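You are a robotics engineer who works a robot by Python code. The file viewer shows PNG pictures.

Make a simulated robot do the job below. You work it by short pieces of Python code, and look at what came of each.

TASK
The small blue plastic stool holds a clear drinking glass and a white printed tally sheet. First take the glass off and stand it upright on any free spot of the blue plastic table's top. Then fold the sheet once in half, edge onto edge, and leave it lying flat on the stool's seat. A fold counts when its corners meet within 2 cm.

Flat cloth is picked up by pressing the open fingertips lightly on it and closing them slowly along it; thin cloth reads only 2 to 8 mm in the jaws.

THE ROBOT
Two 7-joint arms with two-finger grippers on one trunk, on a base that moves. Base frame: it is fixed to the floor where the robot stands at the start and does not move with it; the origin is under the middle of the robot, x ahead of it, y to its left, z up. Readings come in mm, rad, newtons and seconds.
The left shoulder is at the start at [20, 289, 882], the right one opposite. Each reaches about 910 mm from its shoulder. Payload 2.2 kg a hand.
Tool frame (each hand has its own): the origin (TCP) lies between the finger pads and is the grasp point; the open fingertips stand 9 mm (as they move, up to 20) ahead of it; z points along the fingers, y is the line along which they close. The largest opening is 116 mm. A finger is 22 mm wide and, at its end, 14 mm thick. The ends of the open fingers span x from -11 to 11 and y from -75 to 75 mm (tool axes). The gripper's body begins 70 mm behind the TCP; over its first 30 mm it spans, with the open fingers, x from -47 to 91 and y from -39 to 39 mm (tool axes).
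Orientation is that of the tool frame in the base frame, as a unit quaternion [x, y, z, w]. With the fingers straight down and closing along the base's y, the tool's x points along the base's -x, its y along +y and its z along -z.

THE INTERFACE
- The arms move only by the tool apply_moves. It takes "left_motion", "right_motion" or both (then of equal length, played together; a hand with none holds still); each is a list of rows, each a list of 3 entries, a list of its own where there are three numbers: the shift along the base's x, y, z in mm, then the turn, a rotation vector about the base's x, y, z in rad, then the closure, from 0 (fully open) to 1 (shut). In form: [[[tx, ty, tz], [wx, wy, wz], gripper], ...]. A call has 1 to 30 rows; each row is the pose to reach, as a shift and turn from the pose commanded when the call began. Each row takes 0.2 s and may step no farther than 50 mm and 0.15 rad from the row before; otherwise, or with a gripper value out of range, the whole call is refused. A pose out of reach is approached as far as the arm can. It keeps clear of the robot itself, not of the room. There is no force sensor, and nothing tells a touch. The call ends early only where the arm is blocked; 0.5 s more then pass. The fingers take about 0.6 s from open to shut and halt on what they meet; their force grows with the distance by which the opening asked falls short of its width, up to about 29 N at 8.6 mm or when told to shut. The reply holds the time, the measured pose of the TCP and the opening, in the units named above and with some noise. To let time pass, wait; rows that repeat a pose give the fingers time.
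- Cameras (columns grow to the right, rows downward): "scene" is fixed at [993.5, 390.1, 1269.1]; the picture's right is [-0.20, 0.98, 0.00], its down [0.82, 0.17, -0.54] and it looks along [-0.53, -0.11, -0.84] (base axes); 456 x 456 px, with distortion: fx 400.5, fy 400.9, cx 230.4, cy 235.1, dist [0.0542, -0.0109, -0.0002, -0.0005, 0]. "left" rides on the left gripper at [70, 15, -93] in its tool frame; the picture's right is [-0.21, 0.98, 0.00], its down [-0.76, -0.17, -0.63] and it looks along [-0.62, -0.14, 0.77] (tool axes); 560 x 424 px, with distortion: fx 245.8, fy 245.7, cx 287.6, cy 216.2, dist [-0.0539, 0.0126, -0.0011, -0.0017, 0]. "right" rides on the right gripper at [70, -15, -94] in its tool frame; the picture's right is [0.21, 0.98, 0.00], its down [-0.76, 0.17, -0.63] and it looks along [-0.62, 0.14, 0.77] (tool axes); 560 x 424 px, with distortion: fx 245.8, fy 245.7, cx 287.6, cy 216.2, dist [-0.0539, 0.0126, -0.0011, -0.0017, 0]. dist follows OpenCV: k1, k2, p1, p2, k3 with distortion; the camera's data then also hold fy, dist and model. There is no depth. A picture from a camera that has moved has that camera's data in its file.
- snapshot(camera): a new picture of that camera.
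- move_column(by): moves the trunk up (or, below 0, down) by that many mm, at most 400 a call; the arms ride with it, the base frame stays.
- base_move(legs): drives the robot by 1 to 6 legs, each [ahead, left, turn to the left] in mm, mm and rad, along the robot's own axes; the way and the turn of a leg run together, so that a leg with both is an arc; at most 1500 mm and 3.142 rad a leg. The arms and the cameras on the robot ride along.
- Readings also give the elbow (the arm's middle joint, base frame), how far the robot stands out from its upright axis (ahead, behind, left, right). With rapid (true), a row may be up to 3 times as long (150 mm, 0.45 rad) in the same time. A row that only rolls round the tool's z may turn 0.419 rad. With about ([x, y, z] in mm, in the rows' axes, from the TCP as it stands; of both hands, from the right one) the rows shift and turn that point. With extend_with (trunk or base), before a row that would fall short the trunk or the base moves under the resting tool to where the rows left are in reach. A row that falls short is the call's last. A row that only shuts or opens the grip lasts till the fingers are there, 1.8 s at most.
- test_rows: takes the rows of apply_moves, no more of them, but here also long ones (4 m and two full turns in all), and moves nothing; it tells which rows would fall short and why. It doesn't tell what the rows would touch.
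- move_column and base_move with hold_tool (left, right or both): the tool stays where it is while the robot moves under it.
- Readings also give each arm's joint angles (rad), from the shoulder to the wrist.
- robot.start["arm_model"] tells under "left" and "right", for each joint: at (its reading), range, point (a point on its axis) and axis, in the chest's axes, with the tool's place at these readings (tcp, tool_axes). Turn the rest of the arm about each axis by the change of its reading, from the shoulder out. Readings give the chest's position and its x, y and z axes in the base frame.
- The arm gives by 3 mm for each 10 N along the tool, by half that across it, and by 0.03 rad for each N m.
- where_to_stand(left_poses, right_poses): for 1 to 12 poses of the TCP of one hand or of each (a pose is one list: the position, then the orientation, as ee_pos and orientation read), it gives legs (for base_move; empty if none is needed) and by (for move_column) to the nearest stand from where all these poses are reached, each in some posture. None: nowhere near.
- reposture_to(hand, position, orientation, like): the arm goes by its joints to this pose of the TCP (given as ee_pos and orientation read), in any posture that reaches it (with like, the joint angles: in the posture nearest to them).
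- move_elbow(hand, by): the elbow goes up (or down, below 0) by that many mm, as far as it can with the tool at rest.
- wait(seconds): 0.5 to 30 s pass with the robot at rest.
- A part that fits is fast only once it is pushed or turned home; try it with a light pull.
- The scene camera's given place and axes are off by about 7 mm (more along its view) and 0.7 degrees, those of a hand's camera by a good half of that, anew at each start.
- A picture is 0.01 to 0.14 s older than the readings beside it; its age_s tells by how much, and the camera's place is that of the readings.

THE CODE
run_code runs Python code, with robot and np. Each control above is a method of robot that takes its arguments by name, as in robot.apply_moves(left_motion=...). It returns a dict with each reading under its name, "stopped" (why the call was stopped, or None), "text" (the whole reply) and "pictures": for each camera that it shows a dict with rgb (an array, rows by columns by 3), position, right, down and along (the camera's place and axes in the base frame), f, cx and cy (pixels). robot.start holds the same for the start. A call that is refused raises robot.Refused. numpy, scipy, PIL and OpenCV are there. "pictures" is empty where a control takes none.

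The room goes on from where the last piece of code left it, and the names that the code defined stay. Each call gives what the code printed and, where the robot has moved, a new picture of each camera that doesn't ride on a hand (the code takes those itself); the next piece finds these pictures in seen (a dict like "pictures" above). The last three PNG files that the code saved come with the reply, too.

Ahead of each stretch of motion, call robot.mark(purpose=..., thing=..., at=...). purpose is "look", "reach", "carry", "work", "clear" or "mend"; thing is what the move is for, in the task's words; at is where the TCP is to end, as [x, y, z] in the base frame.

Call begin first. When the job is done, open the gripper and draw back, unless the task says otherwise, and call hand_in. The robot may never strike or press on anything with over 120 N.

Request:
begin()

```text
The code runs in /workdir/runs/start0.
time: 0.0
left_ee_pos: [289.0, 371.5, 676.9]
left_orientation: [0.0, 1.0, -0.002, 0.001]
left_opening: 114.4
left_joint angles: [2.71, 0.161, -0.236, 2.447, -0.188, -0.26, -0.098]
left_elbow: [197.7, 354.0, 1193.5]
right_ee_pos: [393.6, 57.6, 757.9]
right_orientation: [0.0, 1.0, -0.001, 0.001]
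right_opening: 114.4
right_joint angles: [1.943, 0.042, 1.367, 1.623, 1.957, 1.377, -1.639]
right_elbow: [362.0, -272.0, 1007.2]
trunk travel left (down, up): [-25.0, 465.0]
robot x, y, heading: [0.3, -0.1, 0.005]
stands out: [444.0, 276.0, 447.0, 350.0]
chest position: [-17.8, 1.8, 885.6]
chest axes: [[0.9998, 0.0, 0.0197], [0.0, 1.0, -0.0019], [-0.0197, 0.0019, 0.9998]]
at 0 s; pictures: scene
```

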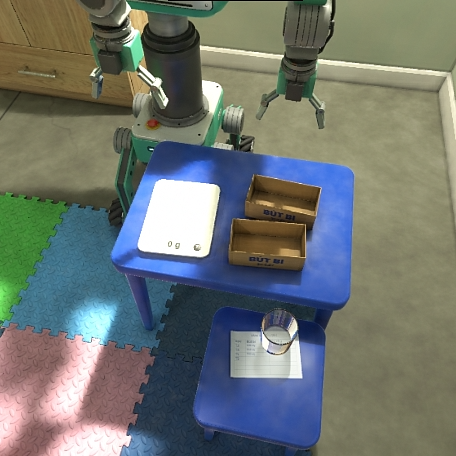

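```python
from PIL import Image
import cv2, json
print(robot.start.keys())
for k,v in robot.start.items():
    if k not in('pictures','text'): print(k, v)
P={}
for c in ['scene','left','right']:
    r=robot.snapshot(camera=c)
    p=r['pictures'][c]; P[c]=p
    print(c,{k:v for k,v in p.items() if k!='rgb'})
    s=3 if c=='scene' else 2
    Image.fromarray(p['rgb']).resize((p['rgb'].shape[1]*s,p['rgb'].shape[0]*s),Image.LANCZOS).save(c+'.png')
```

```text
dict_keys(['stopped', 'text', 'time', 'left_ee_pos', 'left_orientation', 'left_opening', 'left_joint angles', 'left_elbow', 'right_ee_pos', 'right_orientation', 'right_opening', 'right_joint angles', 'right_elbow', 'trunk travel left (down, up)', 'robot x, y, heading', 'stands out', 'chest position', 'chest axes', 'pictures', 'arm_model'])
stopped None
time 0.0
left_ee_pos [289.0, 371.5, 676.9]
left_orientation [0.0, 1.0, -0.002, 0.001]
left_opening 114.4
left_joint angles [2.71, 0.161, -0.236, 2.447, -0.188, -0.26, -0.098]
left_elbow [197.7, 354.0, 1193.5]
right_ee_pos [393.6, 57.6, 757.9]
right_orientation [0.0, 1.0, -0.001, 0.001]
right_opening 114.4
right_joint angles [1.943, 0.042, 1.367, 1.623, 1.957, 1.377, -1.639]
right_elbow [362.0, -272.0, 1007.2]
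trunk travel left (down, up) [-25.0, 465.0]
robot x, y, heading [0.3, -0.1, 0.005]
stands out [444.0, 276.0, 447.0, 350.0]
chest position [-17.8, 1.8, 885.6]
chest axes [[0.9998, 0.0, 0.0197], [0.0, 1.0, -0.0019], [-0.0197, 0.0019, 0.9998]]
arm_model {'left': {'at': [2.71015, 0.16127, -0.23544, 2.44678, -0.18797, -0.26005, -0.09826], 'range': [[-1.15192, 2.96706], [-0.40143, 2.56563], [-2.56563, 2.56563], [0.03491, 2.51327], [-2.86234, 2.86234], [-2.00713, 2.00713], [-3.00197, 3.00197]], 'point': [[37.3, 213.9, -4.2], [37.3, 286.9, -4.0], [84.3, 304.2, 93.0], [220.9, 351.9, 305.1], [273.7, 363.5, 207.0], [323.7, 369.4, -15.8], [321.6, 369.4, -70.8]], 'axis': [[0.0, -1.0, -0.0019], [-0.8999, -0.0008, 0.4361], [-0.4305, -0.1589, -0.8885], [-0.278, 0.9599, -0.0369], [-0.219, -0.0259, 0.9754], [0.0983, -0.9951, -0.0044], [0.038, -0.0006, 0.9993]], 'slides': [False, False, False, False, False, False, False], 'tcp': [315.8, 369.5, -223.3], 'tool_axes': [[-0.9993, -0.0003, 0.038], [-0.0003, 1.0, 0.0007], [-0.038, 0.0006, -0.9993]]}, 'right': {'at': [1.94203, 0.04206, 1.36589, 1.62351, 1.95617, 1.37706, -1.63869], 'range': [[-1.15192, 2.96706], [-0.40143, 2.56563], [-2.56563, 2.56563], [0.03491, 2.51327], [-2.86234, 2.86234], [-2.00713, 2.00713], [-3.00197, 3.00197]], 'point': [[37.3, -217.3, -5.0], [37.3, -290.3, -5.2], [139.7, -294.9, 32.4], [382.2, -275.2, 114.6], [418.0, -169.7, 104.3], [431.5, 54.1, 60.2], [429.5, 54.2, 5.3]], 'axis': [[0.0, -1.0, -0.0019], [0.3443, 0.0018, -0.9389], [0.938, -0.0428, 0.3439], [-0.3291, 0.2015, 0.9226], [0.0592, 0.9795, -0.1928], [-0.997, 0.0675, 0.0372], [-0.0371, 0.0021, -0.9993]], 'slides': [False, False, False, False, False, False, False], 'tcp': [423.8, 54.6, -147.2], 'tool_axes': [[-0.9993, -0.0003, 0.0371], [-0.0002, 1.0, 0.0021], [-0.0371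, 0.0021, -0.9993]]}}
scene {'position': array([ 993.5,  390.1, 1269.1]), 'right': array([-0.2046,  0.9788,  0.    ]), 'down': array([ 0.8215,  0.1717, -0.5438]), 'along': array([-0.5323, -0.1113, -0.8392]), 'f': 400.5, 'cx': 230.4, 'cy': 235.1, 'fy': 400.9, 'dist': array([ 0.0542, -0.0109, -0.0002, -0.0005,  0.    ]), 'model': 'radial', 'age_s': 0.119}
left {'position': array([219.6, 387.8, 770. ]), 'right': array([ 0.2145,  0.9768, -0.0026]), 'down': array([ 0.7549, -0.164 ,  0.635 ]), 'along': array([ 0.6198, -0.1382, -0.7725]), 'f': 245.8, 'cx': 287.6, 'cy': 216.2, 'fy': 245.7, 'dist': array([-0.0539,  0.0126, -0.0011, -0.0017,  0.    ]), 'model': 'radial', 'age_s': 0.034}
right {'position': array([325.8,  42.5, 852. ]), 'right': array([-0.214 ,  0.9768, -0.0036]), 'down': array([0.7555, 0.1678, 0.6333]), 'along': array([ 0.6192,  0.1329, -0.7739]), 'f': 245.8, 'cx': 287.6, 'cy': 216.2, 'fy': 245.7, 'dist': array([-0.0539,  0.0126, -0.0011, -0.0017,  0.    ]), 'model': 'radial', 'age_s': 0.049}
at 0 s; pictures: scene.png, left.png, right.png
```

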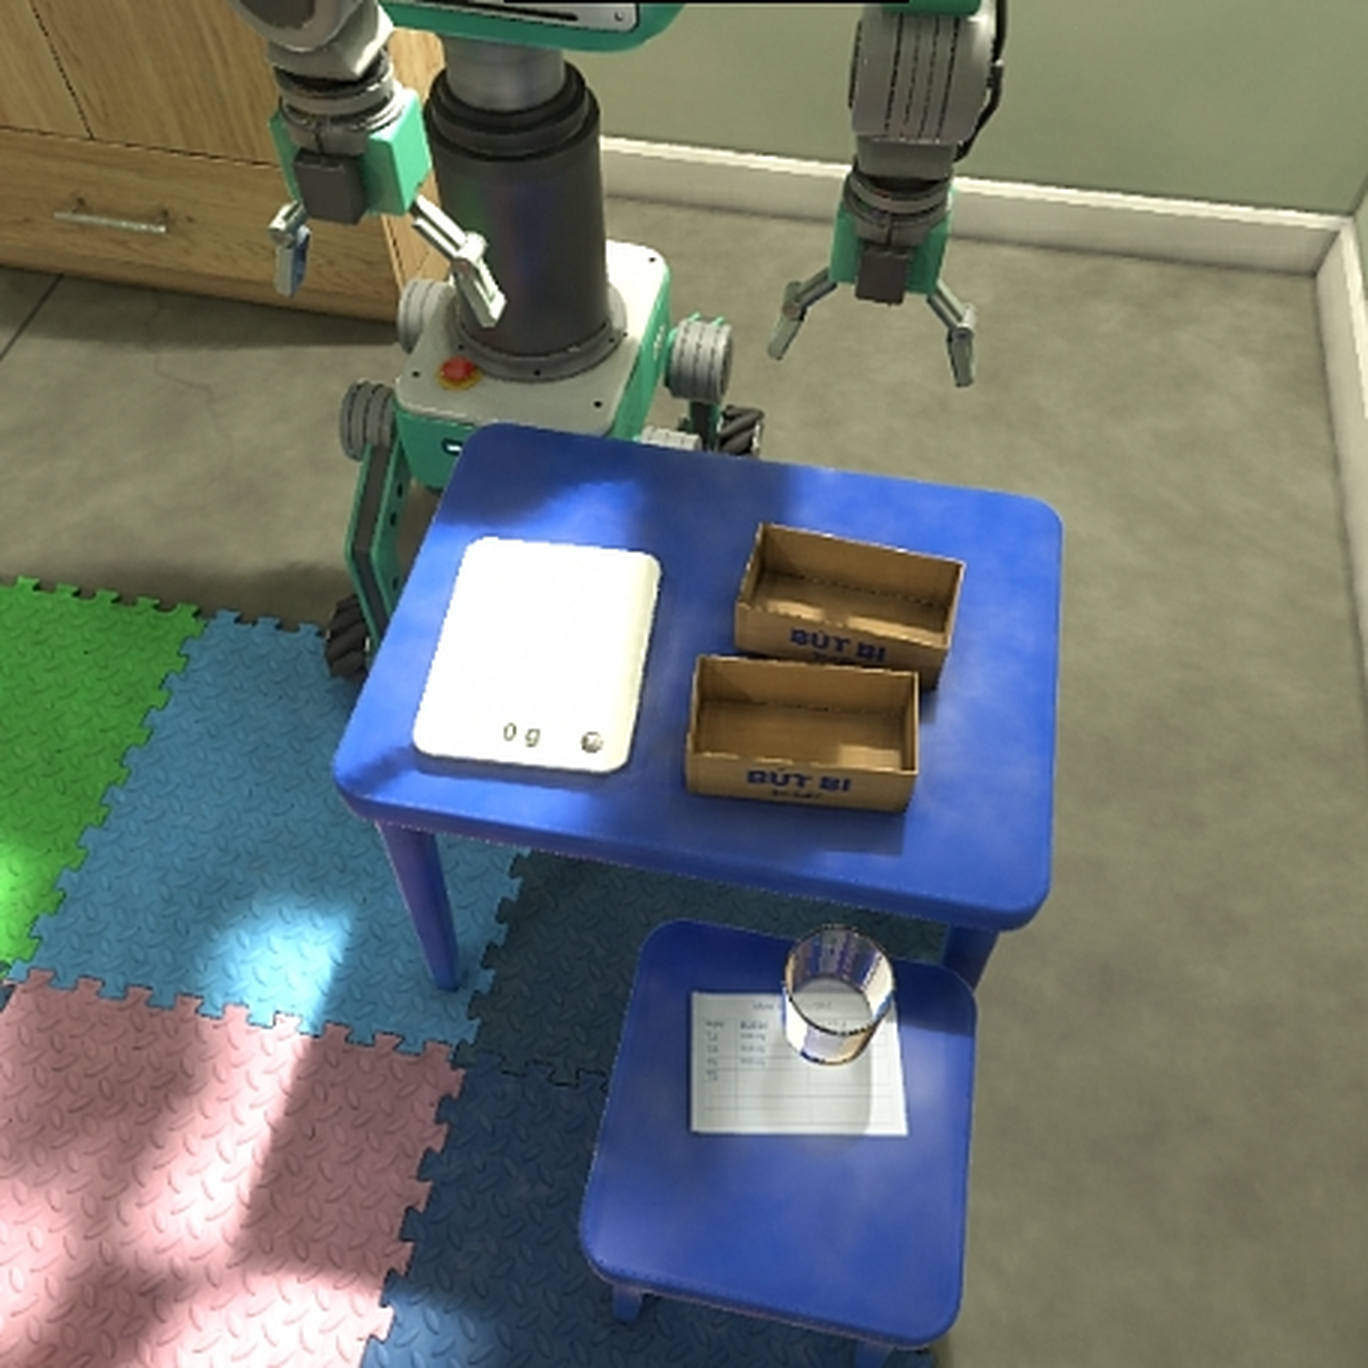

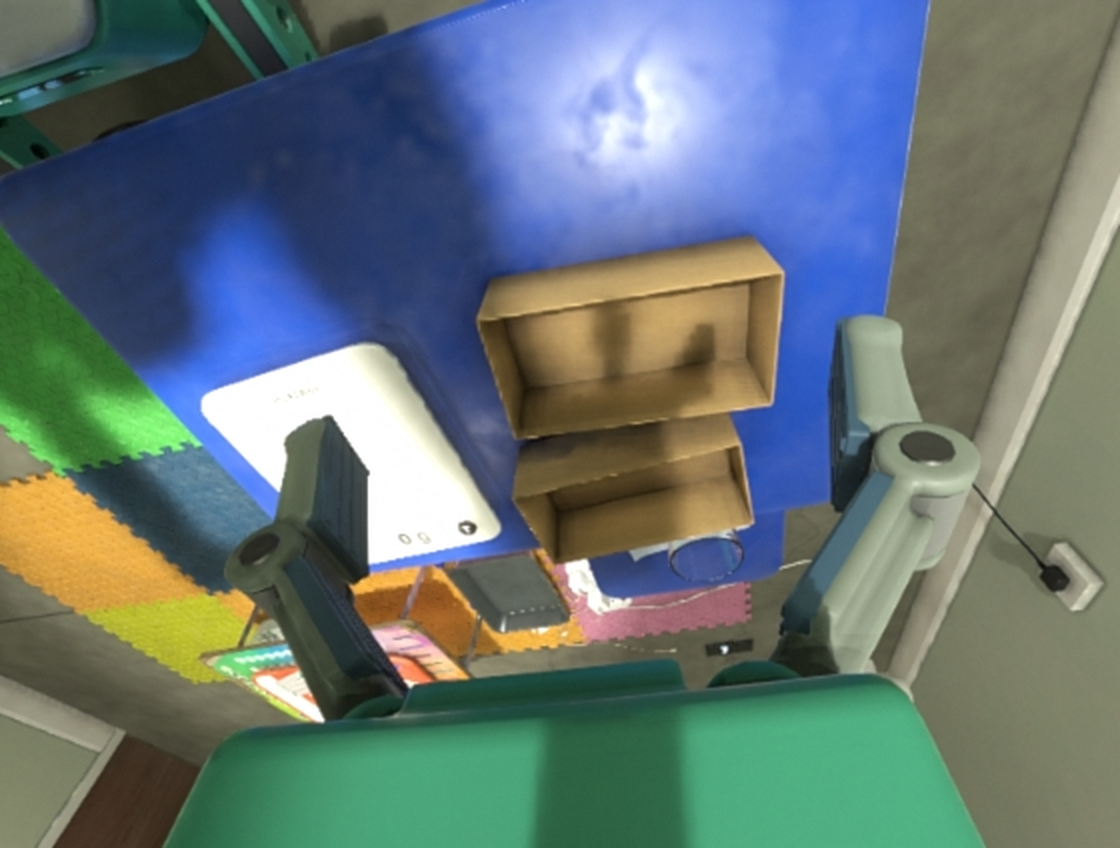

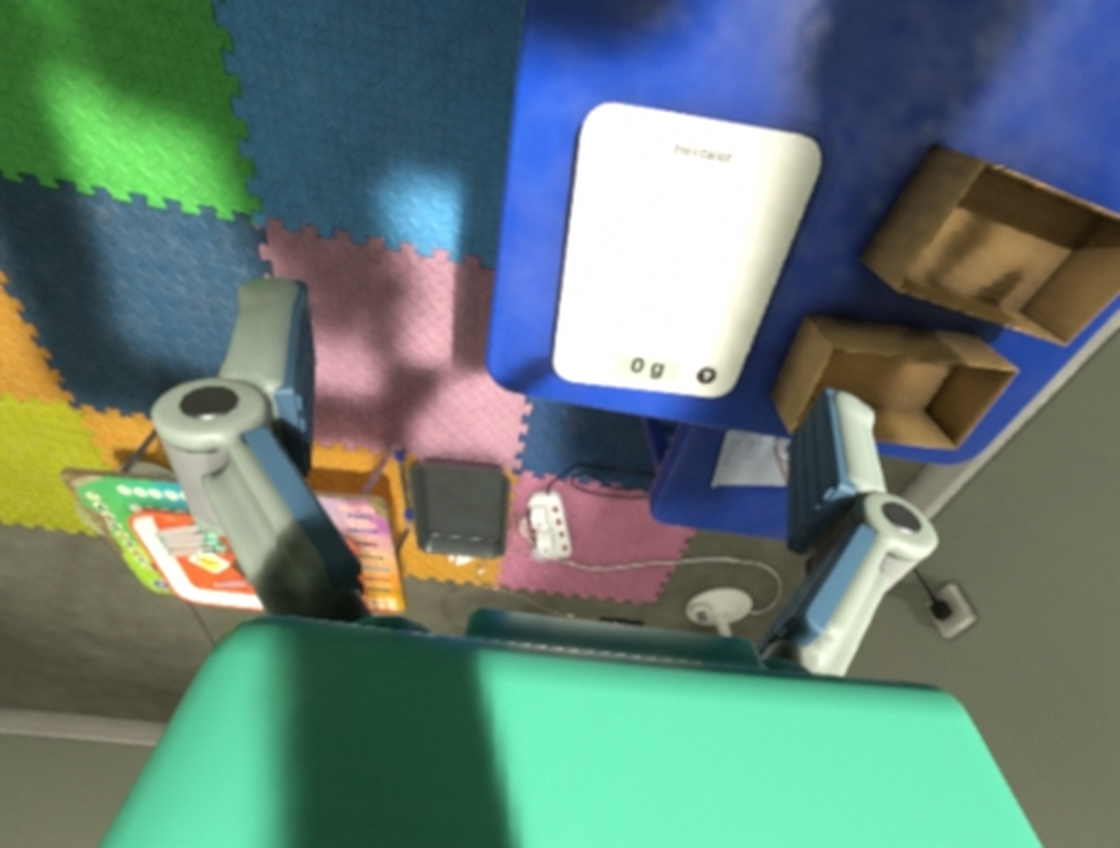

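```python
def K(p): return np.array([[p['f'],0,p['cx']],[0,p['fy'],p['cy']],[0,0,1.]])
def Rm(p): return np.array([p['right'],p['down'],p['along']],float)
def ray(p,u,v):
    n=cv2.undistortPoints(np.array([[[u,v]]],float),K(p),np.array(p['dist'],float))[0,0]
    d=Rm(p).T@np.array([n[0],n[1],1.]); return np.array(p['position'],float),d/np.linalg.norm(d)
def onz(p,u,v,z):
    o,d=ray(p,u,v); return o+d*(z-o[2])/d[2]
def proj(p,X):
    X=np.atleast_2d(np.array(X,float)); c=(X-p['position'])@Rm(p).T
    return cv2.projectPoints(c,np.zeros(3),np.zeros(3),K(p),np.array(p['dist'],float))[0][:,0]
def tri(obs):
    A=np.zeros((3,3));b=np.zeros(3);rs=[]
    for p,u,v in obs:
        o,d=ray(p,u,v);M=np.eye(3)-np.outer(d,d);A+=M;b+=M@o;rs.append((o,M))
    X=np.linalg.solve(A,b); return X.round(1),[round(float(np.linalg.norm(M@(X-o))),1) for o,M in rs]
def crop(p,box,s,name,grid=10):
    from PIL import ImageDraw
    im=Image.fromarray(p['rgb']).crop(box).resize(((box[2]-box[0])*s,(box[3]-box[1])*s),Image.BICUBIC)
    d=ImageDraw.Draw(im)
    if grid:
      for u in range((box[0]//grid+1)*grid,box[2],grid):
        x=(u-box[0]+.5)*s; d.line([x,0,x,8],fill='red'); d.text((x-8,10),str(u),fill='red')
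      for v in range((box[1]//grid+1)*grid,box[3],grid):
        y=(v-box[1]+.5)*s; d.line([0,y,8,y],fill='red'); d.text((10,y-5),str(v),fill='red')
    im.save(name); return im
def s3(u,v): return (P['scene'],(u+.5)/3-.5,(v+.5)/3-.5)
def l2(u,v): return (P['left'],(u+.5)/2-.5,(v+.5)/2-.5)
def r2(u,v): return (P['right'],(u+.5)/2-.5,(v+.5)/2-.5)
print('button',tri([s3(592,742),l2(467,527),r2(706,375)]))
print('box2 far left',tri([s3(917,773),l2(753,524),r2(957,447)]))
print('box1 near right',tri([s3(762,524),l2(478,320),r2(990,165)]))
print('box1 far right',tri([s3(736,603),l2(516,438),r2(897,292)]))
print('sheet far right',tri([s3(692,1134),r2(711,486)]))
print('glass top',tri([s3(838,979),l2(706,555)]))
crop(P['scene'],(180,295,340,456),7,'a.png')
crop(P['left'],(270,240,410,320),8,'b.png')
crop(P['right'],(300,190,440,290),8,'c.png')
```

```text
button (array([539. , 213.1, 475.2]), [2.9, 4.3, 5.1])
box2 far left (array([539.1, 458.9, 515.5]), [1.5, 4.3, 4.9])
box1 near right (array([328.1, 308.3, 517.5]), [2.1, 2.5, 2.7])
box1 far right (array([415.4, 302.8, 517.4]), [1.7, 2.2, 2.6])
sheet far right (array([779.5, 343.1, 352.2]), [2.2, 2.2])
glass top (array([675.9, 430.2, 446.6]), [0.8, 0.8])
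at 0 s; pictures: a.png, b.png, c.png
```

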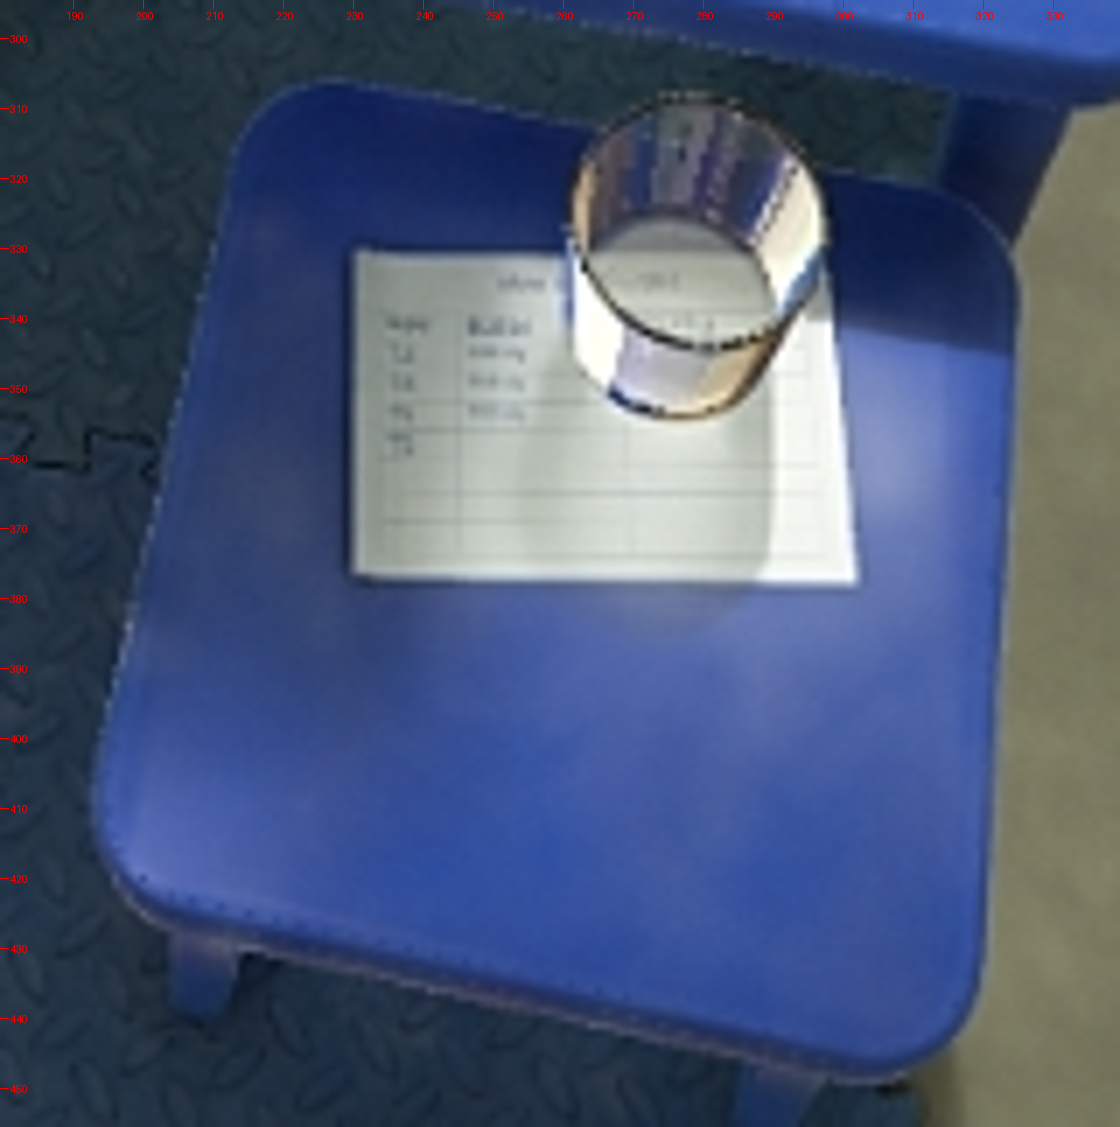

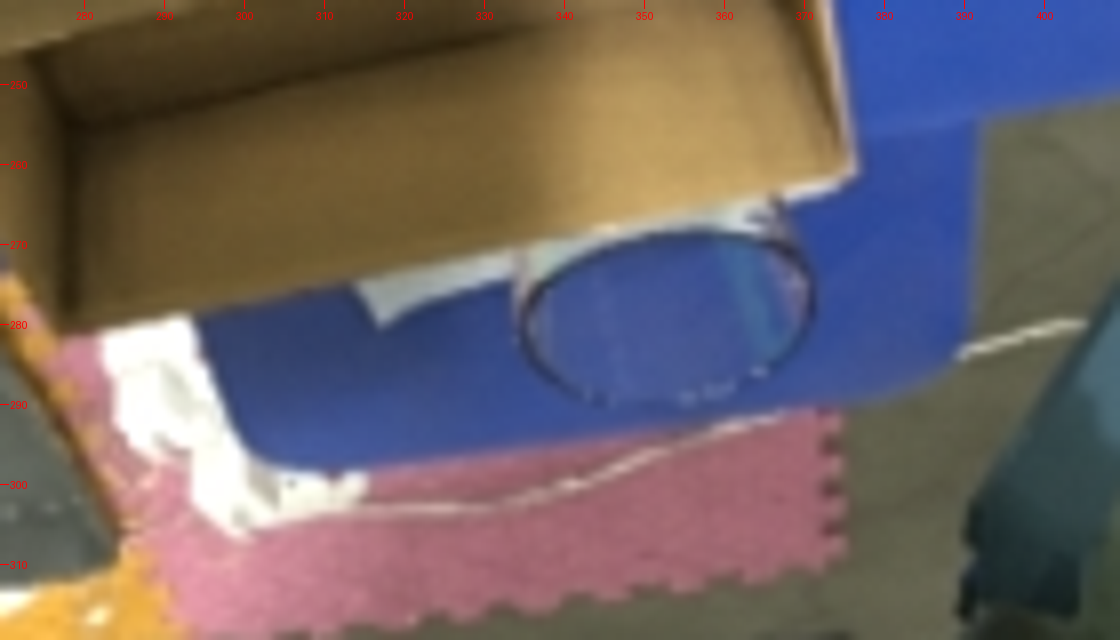

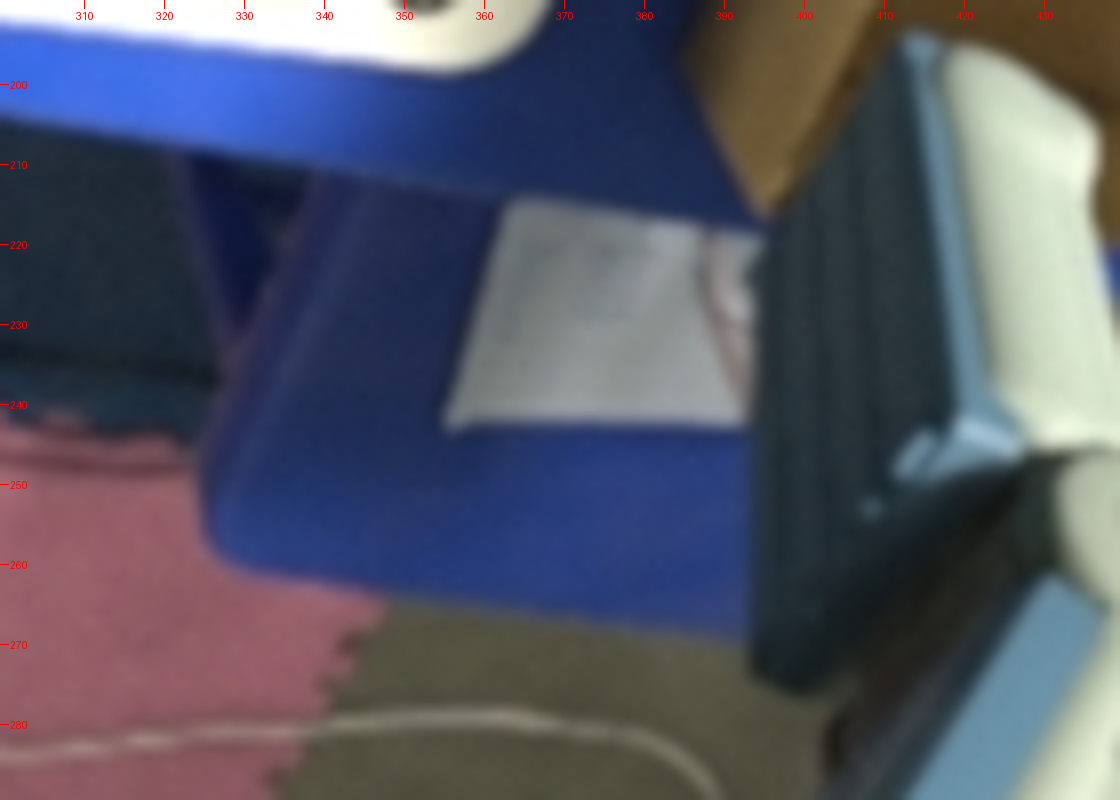

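```python
S,L,Rr=P['scene'],P['left'],P['right']
print('sheet corner', tri([(S,229.8,377.3),(L,317,280.3),(Rr,355,243.5)]))
for z in (335,345):
    print('z',z)
    for n,uv in dict(nr=(230.2,330.3),fr=(229.8,377.3),fl=(302,377.8),nl=(297.3,330.5),glassbot=(275.5,340),glassbotfar=(276,354.5)).items(): print(' sheet',n,onz(S,*uv,z).round(1))
    for uv in [(226,305.5),(262,312.5),(310,320.5),(325,340),(319.5,425),(290,444),(215,428),(193,408),(211,322)]: print(' stool',uv,onz(S,*uv,z).round(1))
    for uv in [(315,298.5),(370,290.5),(391.5,260),(391,280)]: print(' stoolL',uv,onz(L,*uv,z).round(1))
    for uv in [(345,263.5),(390,269.5),(326,245)]: print(' stoolR',uv,onz(Rr,*uv,z).round(1))
for z in (447,457):
    print('z',z)
    for uv in [(500,423),(1030,497),(1062,530),(1050,880),(1000,910),(370,797),(335,765),(465,445)]: print(' table',uv,onz(*s3(*uv),z).round(1))
    for uv in [(10,178),(480,5),(928,10),(888,300),(820,505),(520,550),(100,330)]: print(' tableL',uv,onz(*l2(*uv),z).round(1))
    for uv in [(526,10),(490,350),(520,390),(760,432),(940,463),(1100,330)]: print(' tableR',uv,onz(*r2(*uv),z).round(1))
for uv in [(261,325),(297.5,325),(279,307.5),(279,344.3)]: print('rim',onz(S,*uv,447).round(1))
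for uv in [(334.5,281),(371,276),(352,268.5),(353,290)]: print('rimL',onz(L,*uv,447).round(1))
print('floor')
for uv in [(1320,270),(1368,480),(610,195),(445,988),(625,1320),(345,670),(400,320),(0,265)]: print(uv,onz(*s3(*uv),0).round(0))
for uv in [(905,690),(1120,290)]: print(uv,onz(*l2(*uv),0).round(0))
for uv in [(545,525),(460,505),(720,607),(680,560),(400,520),(100,480)]: print(uv,onz(*r2(*uv),0).round(0))
```

```text
sheet corner (array([781. , 342.7, 360.7]), [1.8, 5.4, 5.9])
z 335
 sheet nr [667.6 321.5 335. ]
 sheet fr [773.8 342.8 335. ]
 sheet fl [741.3 501.5 335. ]
 sheet nl [634.9 479.1 335. ]
 sheet glassbot [668.6 431.3 335. ]
 sheet glassbotfar [702.1 437.3 335. ]
 stool (226, 305.5) [607.7 298.2 335. ]
 stool (262, 312.5) [607.4 389.  335. ]
 stool (310, 320.5) [603.5 506.4 335. ]
 stool (325, 340) [644.2 545.6 335. ]
 stool (319.5, 425) [828.5 547.3 335. ]
 stool (290, 444) [876.4 490.9 335. ]
 stool (215, 428) [879.7 333.3 335. ]
 stool (193, 408) [851.8 278.2 335. ]
 stool (211, 322) [656.9 271.5 335. ]
 stoolL (315, 298.5) [919.9 322.6 335. ]
 stoolL (370, 290.5) [914.1 495.7 335. ]
 stoolL (391.5, 260) [779.7 553.4 335. ]
 stoolL (391, 280) [873.2 557.2 335. ]
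 stoolR (345, 263.5) [893.  355.8 335. ]
 stoolR (390, 269.5) [890.8 516.2 335. ]
 stoolR (326, 245) [824.  268.3 335. ]
z 345
 sheet nr [671.1 322.2 345. ]
 sheet fr [776.2 343.3 345. ]
 sheet fl [744.  500.4 345. ]
 sheet nl [638.7 478.2 345. ]
 sheet glassbot [672.1 430.9 345. ]
 sheet glassbotfar [705.2 436.8 345. ]
 stool (226, 305.5) [611.8 299.2 345. ]
 stool (262, 312.5) [611.6 389.  345. ]
 stool (310, 320.5) [607.7 505.2 345. ]
 stool (325, 340) [648.  543.9 345. ]
 stool (319.5, 425) [830.2 545.6 345. ]
 stool (290, 444) [877.6 489.8 345. ]
 stool (215, 428) [880.9 333.9 345. ]
 stool (193, 408) [853.3 279.4 345. ]
 stool (211, 322) [660.5 272.8 345. ]
 stoolL (315, 298.5) [903.8 324.1 345. ]
 stoolL (370, 290.5) [898.2 493.2 345. ]
 stoolL (391.5, 260) [766.8 549.6 345. ]
 stoolL (391, 280) [858.2 553.3 345. ]
 stoolR (345, 263.5) [882.  349.7 345. ]
 stoolR (390, 269.5) [879.9 507.  345. ]
 stoolR (326, 245) [814.3 263.9 345. ]
z 447
 table (500, 423) [193.7  35.  447. ]
 table (1030, 497) [186.2 536.5 447. ]
 table (1062, 530) [220.4 566.7 447. ]
 table (1050, 880) [567.9 572.3 447. ]
 table (1000, 910) [599.6 537.8 447. ]
 table (370, 797) [604.9  54.1 447. ]
 table (335, 765) [583.3  17.4 447. ]
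 table (465, 445) [228.6  11.2 447. ]
 tableL (10, 178) [205.   31.6 447. ]
 tableL (480, 5) [194.9 343.1 447. ]
 tableL (928, 10) [243.3 567.5 447. ]
 tableL (888, 300) [406.8 573.  447. ]
 tableL (820, 505) [619.7 545.3 447. ]
 tableL (520, 550) [623.7 237.6 447. ]
 tableL (100, 330) [305.2   1.8 447. ]
 tableR (526, 10) [316.6   7.1 447. ]
 tableR (490, 350) [569.1  12.1 447. ]
 tableR (520, 390) [608.   46.2 447. ]
 tableR (760, 432) [605.9 304.5 447. ]
 tableR (940, 463) [602.9 532.6 447. ]
 tableR (1100, 330) [419.4 571.6 447. ]
z 457
 table (500, 423) [203.5  39.3 457. ]
 table (1030, 497) [196.  534.8 457. ]
 table (1062, 530) [229.8 564.5 457. ]
 table (1050, 880) [573.1 570.1 457. ]
 table (1000, 910) [604.4 536.  457. ]
 table (370, 797) [609.6  58.2 457. ]
 table (335, 765) [588.3  21.9 457. ]
 table (465, 445) [237.9  15.8 457. ]
 tableL (10, 178) [205.5  42.6 457. ]
 tableL (480, 5) [195.6 344.5 457. ]
 tableL (928, 10) [242.5 561.9 457. ]
 tableL (888, 300) [401.  567.3 457. ]
 tableL (820, 505) [607.3 540.4 457. ]
 tableL (520, 550) [611.2 242.2 457. ]
 tableL (100, 330) [302.6  13.8 457. ]
 tableR (526, 10) [316.9   7.9 457. ]
 tableR (490, 350) [563.1  12.9 457. ]
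 tableR (520, 390) [601.   46.1 457. ]
 tableR (760, 432) [599.  298.1 457. ]
 tableR (940, 463) [596.  520.5 457. ]
 tableR (1100, 330) [417.1 558.5 457. ]
rim [681.9 391.6 447. ]
rim [665.8 467.5 447. ]
rim [634.7 423.6 447. ]
rim [715.  434.7 447. ]
rimL [680.1 391.  447. ]
rimL [679.9 469.9 447. ]
rimL [644.8 430.7 447. ]
rimL [724.2 429.4 447. ]
floor
(1320, 270) [-834. 1038.    0.]
(1368, 480) [-377. 1075.    0.]
(610, 195) [-804. -129.    0.]
(445, 988) [601.  33.   0.]
(625, 1320) [871. 300.   0.]
(345, 670) [ 225. -224.    0.]
(400, 320) [-425. -376.    0.]
(0, 265) [ -409. -1036.     0.]
(905, 690) [2342. 1204.    0.]
(1120, 290) [ 728. 1229.    0.]
(545, 525) [1334.  177.    0.]
(460, 505) [1305.  -49.    0.]
(720, 607) [1612.  796.    0.]
(680, 560) [1403.  581.    0.]
(400, 520) [1400. -201.    0.]
(100, 480) [1424. -961.    0.]
at 0 s; pictures: none, as the robot has not moved
```

```python
from scipy.spatial.transform import Rotation as R
def Rt(yaw=0,lean=0,side=0):
    # fingers down, closing along y; lean>0: fingers point ahead; then yaw about z
    return R.from_euler('z',yaw,degrees=True)*R.from_euler('y',-lean,degrees=True)*R.from_euler('x',side,degrees=True)*R.from_quat([0,1,0,0])
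st=robot.start
p0=np.array(st['left_ee_pos']);q0=R.from_quat(st['left_orientation'])
for pos,rot in [((675,430,422),Rt()),((675,430,422),Rt(0,8)),((675,430,422),Rt(0,15)),((725,345,352),Rt(12,0)),((725,345,352),Rt(12,15)),((725,345,352),Rt(12,30)),((690,485,352),Rt(12,15))]:
    row=[list(np.array(pos)-p0),list((rot*q0.inv()).as_rotvec()),0]
    r=robot.test_rows(left_motion=[row]); print(pos,r['text'])
print(robot.where_to_stand(left_poses=[[675,430,422,0,1,0,0]])['text'])
print(robot.where_to_stand(left_poses=[[725,345,352,0,1,0,0],[690,485,352,0,1,0,0]])['text'])
print(robot.where_to_stand(left_poses=[[690,485,352,0,1,0,0]],right_poses=[[725,345,352,0,1,0,0]])['text'])
crop(S,(95,60,275,240),6,'a.png')
crop(L,(0,0,280,120),4,'b.png',20)
for z in (330,360,390,420):
    print(z,[onz(*s3(*uv),z).round(0) for uv in [(401,377),(597,404),(652,260),(540,335)]])
```

```text
(675, 430, 422) left hand would fall short: row 1 (row 1: the arm is stretched; short by 16.0 mm and 0.0 rad; no clear posture reaches the last pose from here; it does with the base 100.0 mm ahead and 0.0 to the left; it does with the tool turned by [0.367, -0.367, 0.0] rad about the base axes; with extend_with the robot looks for a place from which the rows are in reach)
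(675, 430, 422) every row is in reach
(675, 430, 422) every row is in reach
(725, 345, 352) left hand would fall short: row 1 (row 1: the arm is stretched; short by 80.0 mm and 0.035 rad; no clear posture reaches the last pose from here; it does with the base 200.0 mm ahead and 0.0 to the left; with extend_with the robot looks for a place from which the rows are in reach)
(725, 345, 352) left hand would fall short: row 1 (row 1: the arm is stretched; short by 36.0 mm and 0.017 rad; no clear posture reaches the last pose from here; it does with the base 100.0 mm ahead and 0.0 to the left; with extend_with the robot looks for a place from which the rows are in reach)
(725, 345, 352) every row is in reach
(690, 485, 352) left hand would fall short: row 1 (row 1: the arm is stretched; short by 26.0 mm and 0.017 rad; no clear posture reaches the last pose from here; it does with the base 100.0 mm ahead and 0.0 to the left; with extend_with the robot looks for a place from which the rows are in reach)
legs: [[225.0, -150.0, 0.0]]
by: 0.0
legs: [[525.0, -225.0, 0.0]]
by: 0.0
legs: [[1050.0, 600.0, 0.0], [0.0, 0.0, 0.524]]
by: 0.0
330 [array([  34., -144.,  330.]), array([ 29.,  81., 330.]), array([-224.,   86.,  330.]), array([-66., -11., 330.])]
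360 [array([  65., -127.,  360.]), array([ 60.,  91., 360.]), array([-185.,   96.,  360.]), array([-32.,   2., 360.])]
390 [array([  95., -110.,  390.]), array([ 91., 101., 390.]), array([-146.,  105.,  390.]), array([  2.,  15., 390.])]
420 [array([126., -93., 420.]), array([122., 110., 420.]), array([-107.,  115.,  420.]), array([ 35.,  27., 420.])]
at 0 s; pictures: scene, a.png, b.png
```

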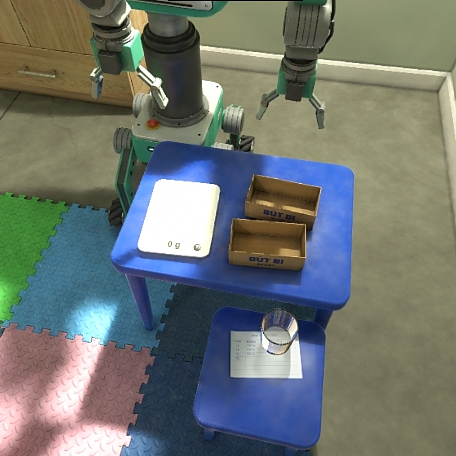

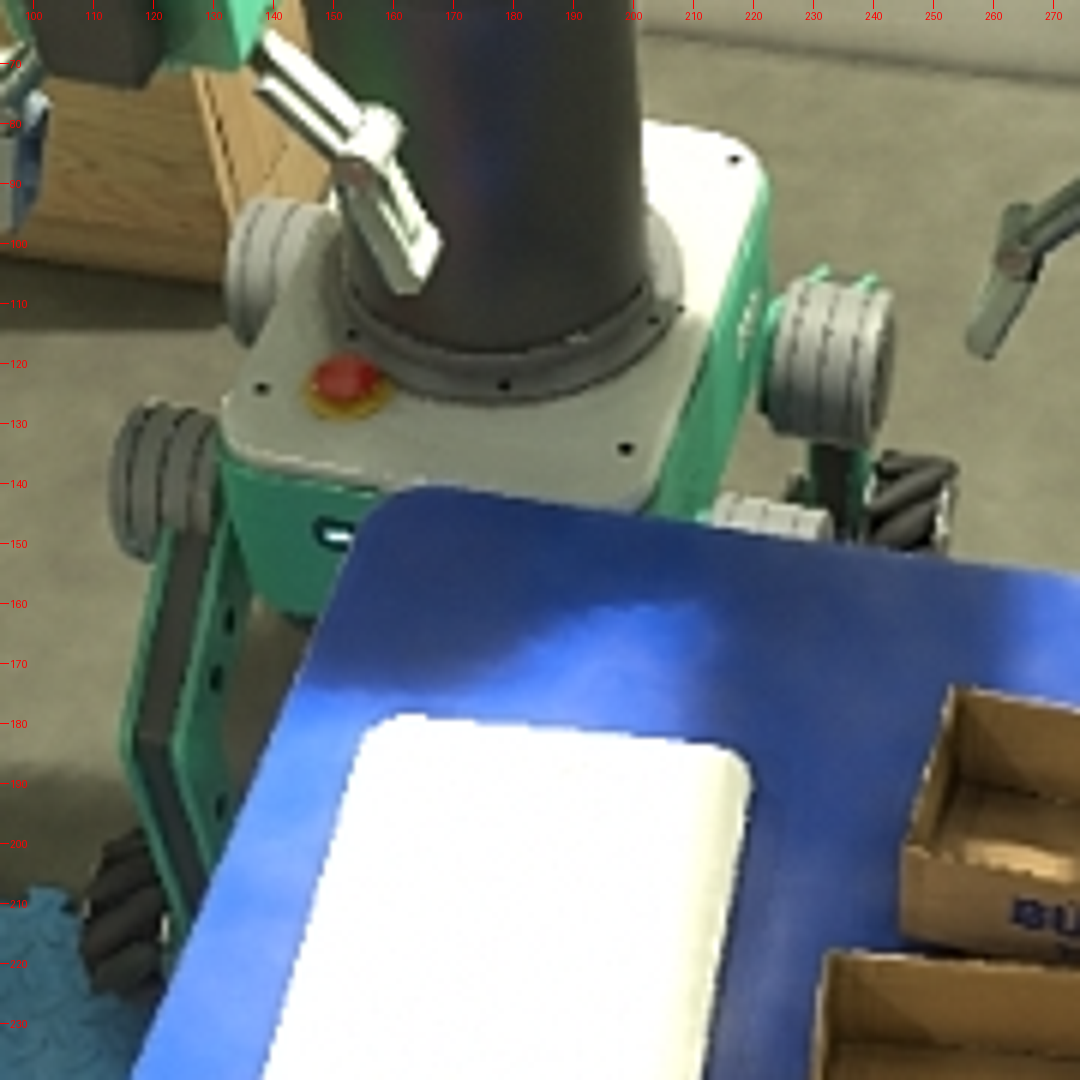

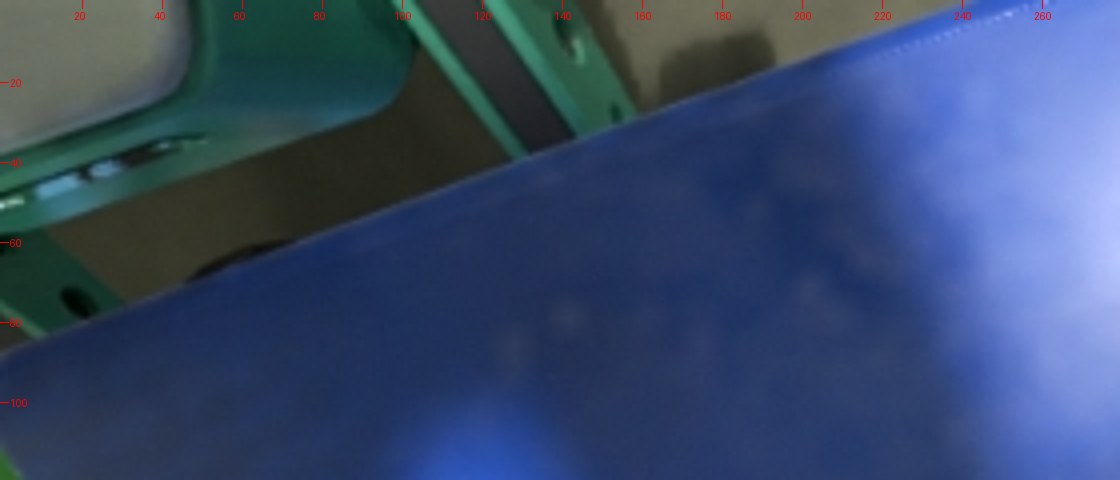

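```python
from PIL import ImageDraw
def ortho(p,z,xr,yr,res,name=None,grid=200):
    xs=np.arange(xr[1],xr[0],-res);ys=np.arange(yr[1],yr[0],-res)
    X,Y=np.meshgrid(xs,ys,indexing='ij')
    pts=np.stack([X.ravel(),Y.ravel(),np.full(X.size,z)],1).astype(float)
    c=(pts-p['position'])@Rm(p).T
    x=c[:,0]/c[:,2];y=c[:,1]/c[:,2];r2_=x*x+y*y;k=p['dist']
    f=1+k[0]*r2_+k[1]*r2_**2
    u=p['f']*(x*f+2*k[2]*x*y+k[3]*(r2_+2*x*x))+p['cx'];v=p['fy']*(y*f+k[2]*(r2_+2*y*y)+2*k[3]*x*y)+p['cy']
    bad=(c[:,2]<=0)|(r2_>3);u[bad]=-99;v[bad]=-99
    im=cv2.remap(p['rgb'],u.reshape(X.shape).astype('f4'),v.reshape(X.shape).astype('f4'),cv2.INTER_CUBIC)
    im=Image.fromarray(im);d=ImageDraw.Draw(im,'RGBA')
    if grid:
      for gx in np.arange(np.ceil(xr[0]/grid)*grid,xr[1],grid):
        r_=(xr[1]-gx)/res;d.line([0,r_,im.width,r_],fill=(255,0,0,90));d.text((2,r_),'x%d'%gx,fill='red')
      for gy in np.arange(np.ceil(yr[0]/grid)*grid,yr[1],grid):
        c_=(yr[1]-gy)/res;d.line([c_,0,c_,im.height],fill=(255,0,0,90));d.text((c_+2,2),'y%d'%gy,fill='red')
    if name: im.save(name)
    return im
ortho(S,0,(-1000,1200),(-1300,1300),2.5,'a.png')
ortho(Rr,0,(-200,2200),(-1400,1200),2.5,'b.png')
crop(Rr,(0,190,300,330),4,'c.png',20)
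```

```text
at 0 s; pictures: a.png, b.png, c.png
```

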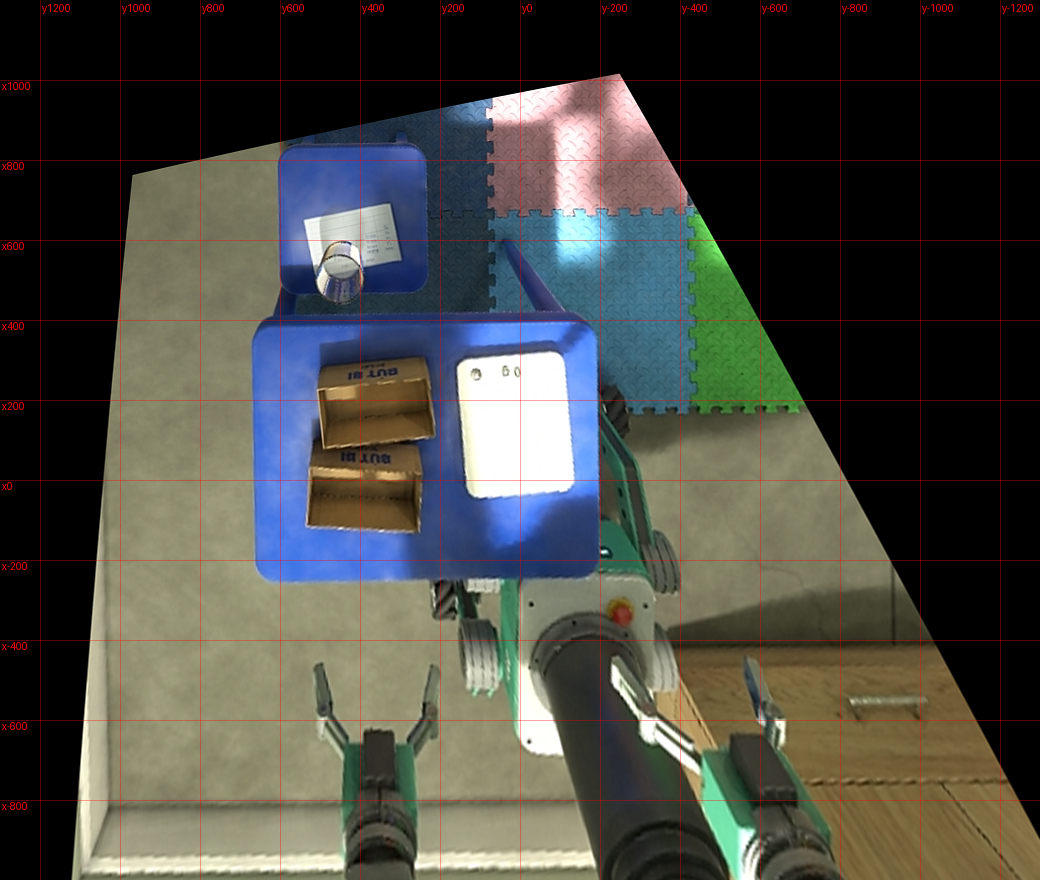

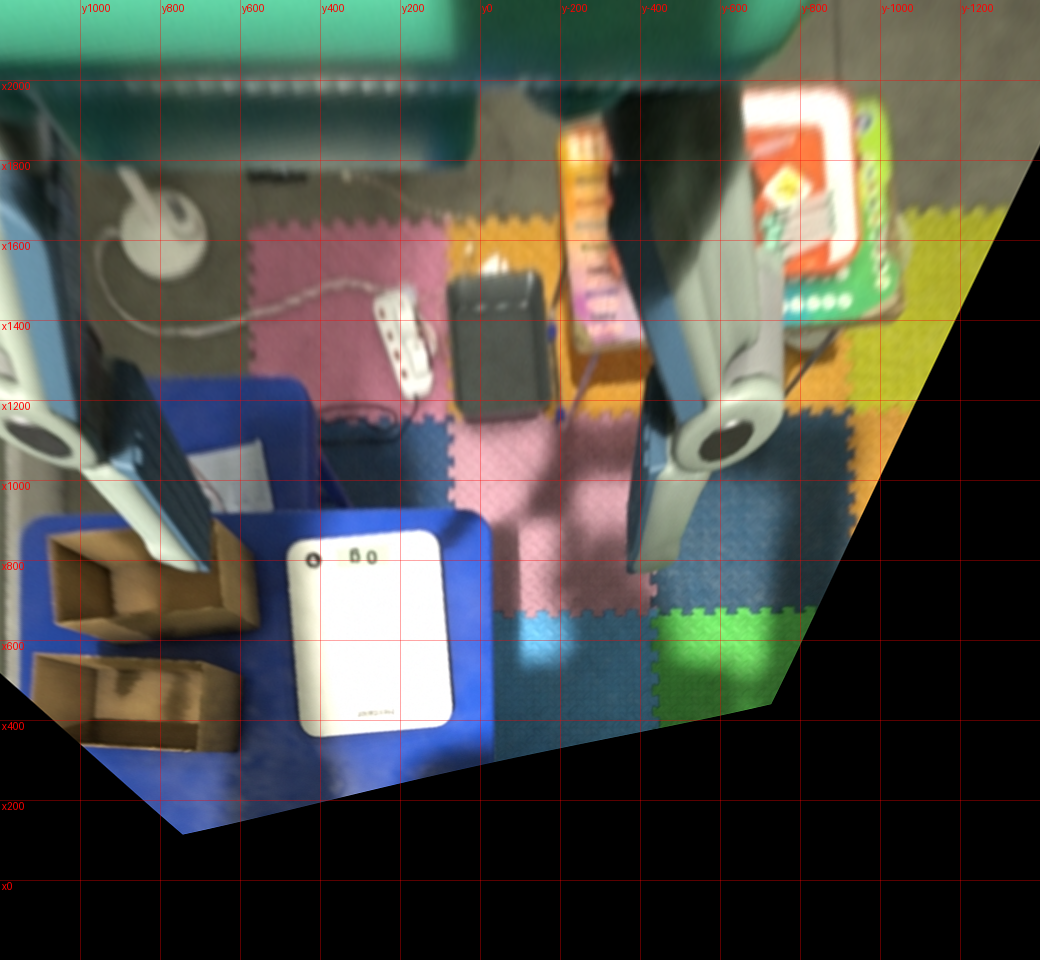

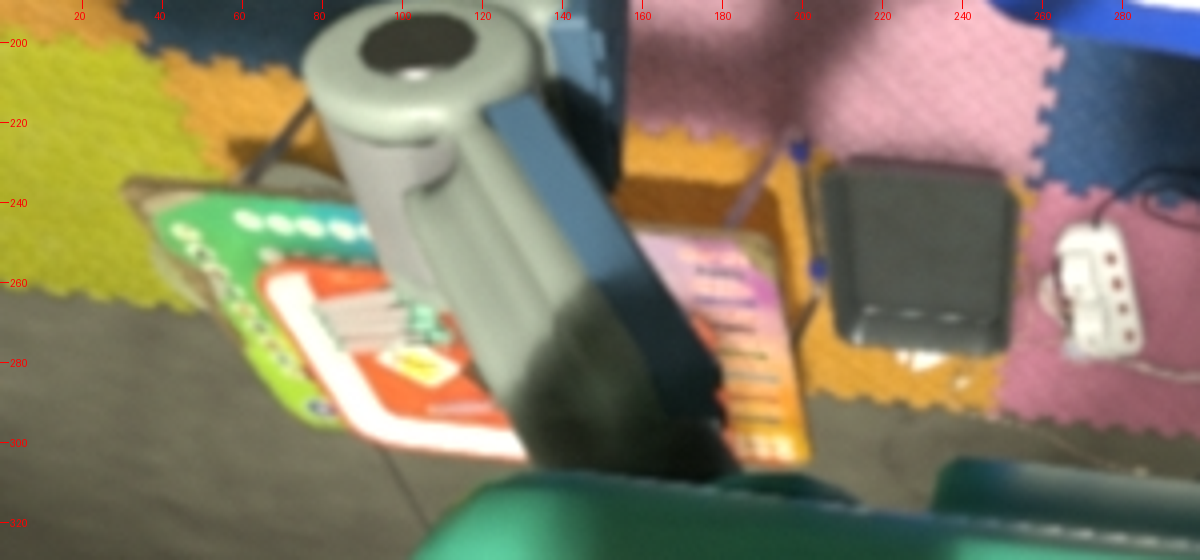

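```python
from scipy.interpolate import PchipInterpolator
from scipy.spatial.transform import RotationSpline, Slerp
cmd={h:[np.array(st[h+'_ee_pos'],float),R.from_quat(st[h+'_orientation']),0.0] for h in('left','right')}
last=st
def sync(r,hands=('left','right')):
    for h in hands:
        cmd[h][0]=np.array(r[h+'_ee_pos'],float);cmd[h][1]=R.from_quat(r[h+'_orientation'])
def plan(h,wps,step=36,rstep=0.11,n=None,ease=True):
    p0,q0,g0=cmd[h]
    ps=[p0]+[np.array(w[0],float) for w in wps]
    qs=[q0];gs=[g0]
    for w in wps:
        qs.append(w[1] if len(w)>1 and w[1] is not None else qs[-1]);gs.append(w[2] if len(w)>2 and w[2] is not None else gs[-1])
    d=[max(np.linalg.norm(ps[i+1]-ps[i])/step,(qs[i+1]*qs[i].inv()).magnitude()/rstep,0.3) for i in range(len(wps))]
    s=np.r_[0,np.cumsum(d)]
    if n is None: n=int(np.ceil(s[-1]*(1.2 if ease else 1)))+(1 if ease else 0)
    t=np.arange(1,n+1)/n
    if ease:
        a=min(0.5,max(0.17,2/n)); vm=1/(1-a)
        t=np.where(t<a,vm*t*t/(2*a),np.where(t>1-a,1-vm*(1-t)**2/(2*a),vm*(t-a/2)))
    t=np.clip(t*s[-1],0,s[-1])
    pp=PchipInterpolator(s,np.array(ps))(t);qq=Slerp(s,R.concatenate(qs))(t);gg=np.interp(t,s,gs)
    return [(pp[i],qq[i],float(gg[i])) for i in range(n)]
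def torows(h,tr):
    p0,q0,_=cmd[h]
    return [[[float(x) for x in p-p0],[float(x) for x in (q*q0.inv()).as_rotvec()],float(np.clip(g,0,1))] for p,q,g in tr]
def show(r):
    print('t',r['time'],'stopped',r['stopped'])
    for h in('left','right'): print(' ',h,r[h+'_ee_pos'],r[h+'_orientation'],'open',r[h+'_opening'],'cmd',cmd[h][0].round(1),'J',r[h+'_joint angles'],'elbow',r[h+'_elbow'])
    print('  base',r['robot x, y, heading'],'trunk',r['trunk travel left (down, up)'],'out',r['stands out'])
def run(left=None,right=None,test=False,**kw):
    global last
    trs={h:t for h,t in(('left',left),('right',right)) if t is not None}
    N=max(len(t) for t in trs.values())
    for h in trs: trs[h]=trs[h]+[trs[h][-1]]*(N-len(trs[h]))
    if test:
        k=max(1,int(np.ceil(N/30)))
        r=robot.test_rows(**{h+'_motion':torows(h,t[::-1][::k][::-1]) for h,t in trs.items()});print(N,'rows:',r['text']);return r
    for i in range(0,N,30):
        r=robot.apply_moves(**{h+'_motion':torows(h,t[i:i+30]) for h,t in trs.items()},**kw)
        last=r
        for h,t in trs.items(): cmd[h]=list(t[i:i+30][-1])
        if r['stopped'] or 'short' in r['text']:
            print(r['text']);sync(r,list(trs));break
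    show(r);return r
shots={}
def snap(c,name,s=2,file=None):
    p=robot.snapshot(camera=c)['pictures'][c];shots[name]=p
    Image.fromarray(p['rgb']).resize((p['rgb'].shape[1]*s,p['rgb'].shape[0]*s),Image.LANCZOS).save(file or name+'.png');return p
Rg=Rt(0,7)
tr=plan('left',[((470,400,635),Rt(0,4)),((610,421,578),Rg),((664,430,505),Rg)])
t=run(left=tr+[(np.array([675,430,424.]),Rg,0)],test=True)
if 'every row' in t['text']:
    robot.mark(purpose='reach',thing='drinking glass',at=[675,430,424])
    r=run(left=tr)
    print(r['text'])
    snap('left','L1')
```

```text
17 rows: every row is in reach
t 4.3 stopped None
  left [667.6, 431.1, 505.4] [-0.001, 0.998, 0.0, 0.061] open 114.4 cmd [664. 430. 505.] J [1.642, 0.25, 0.073, 0.726, -0.093, -0.813, -0.185] elbow [374.3, 378.5, 874.9]
  right [396.2, 57.1, 757.7] [0.0, 1.0, -0.002, 0.002] open 114.4 cmd [393.6  57.6 757.9] J [1.944, 0.044, 1.365, 1.632, 1.955, 1.375, -1.634] elbow [364.2, -273.0, 1012.5]
  base [0.3, -0.1, 0.005] trunk [-25.0, 465.0] out [705.0, 275.0, 506.0, 350.0]
time: 4.3
left_ee_pos: [667.6, 431.1, 505.4]
left_orientation: [-0.001, 0.998, 0.0, 0.061]
left_opening: 114.4
left_joint angles: [1.642, 0.25, 0.073, 0.726, -0.093, -0.813, -0.185]
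left_elbow: [374.3, 378.5, 874.9]
right_ee_pos: [396.2, 57.1, 757.7]
right_orientation: [0.0, 1.0, -0.002, 0.002]
right_opening: 114.4
right_joint angles: [1.944, 0.044, 1.365, 1.632, 1.955, 1.375, -1.634]
right_elbow: [364.2, -273.0, 1012.5]
left joints allow a turn about the tool's z of: [3.142, -3.665]
trunk travel left (down, up): [-25.0, 465.0]
robot x, y, heading: [0.3, -0.1, 0.005]
stands out: [705.0, 275.0, 506.0, 350.0]
chest position: [-17.1, 2.7, 886.0]
chest axes: [[0.9998, 0.0, 0.0181], [0.0, 1.0, -0.0023], [-0.0181, 0.0023, 0.9998]]
at 4 s; pictures: scene, L1.png
```

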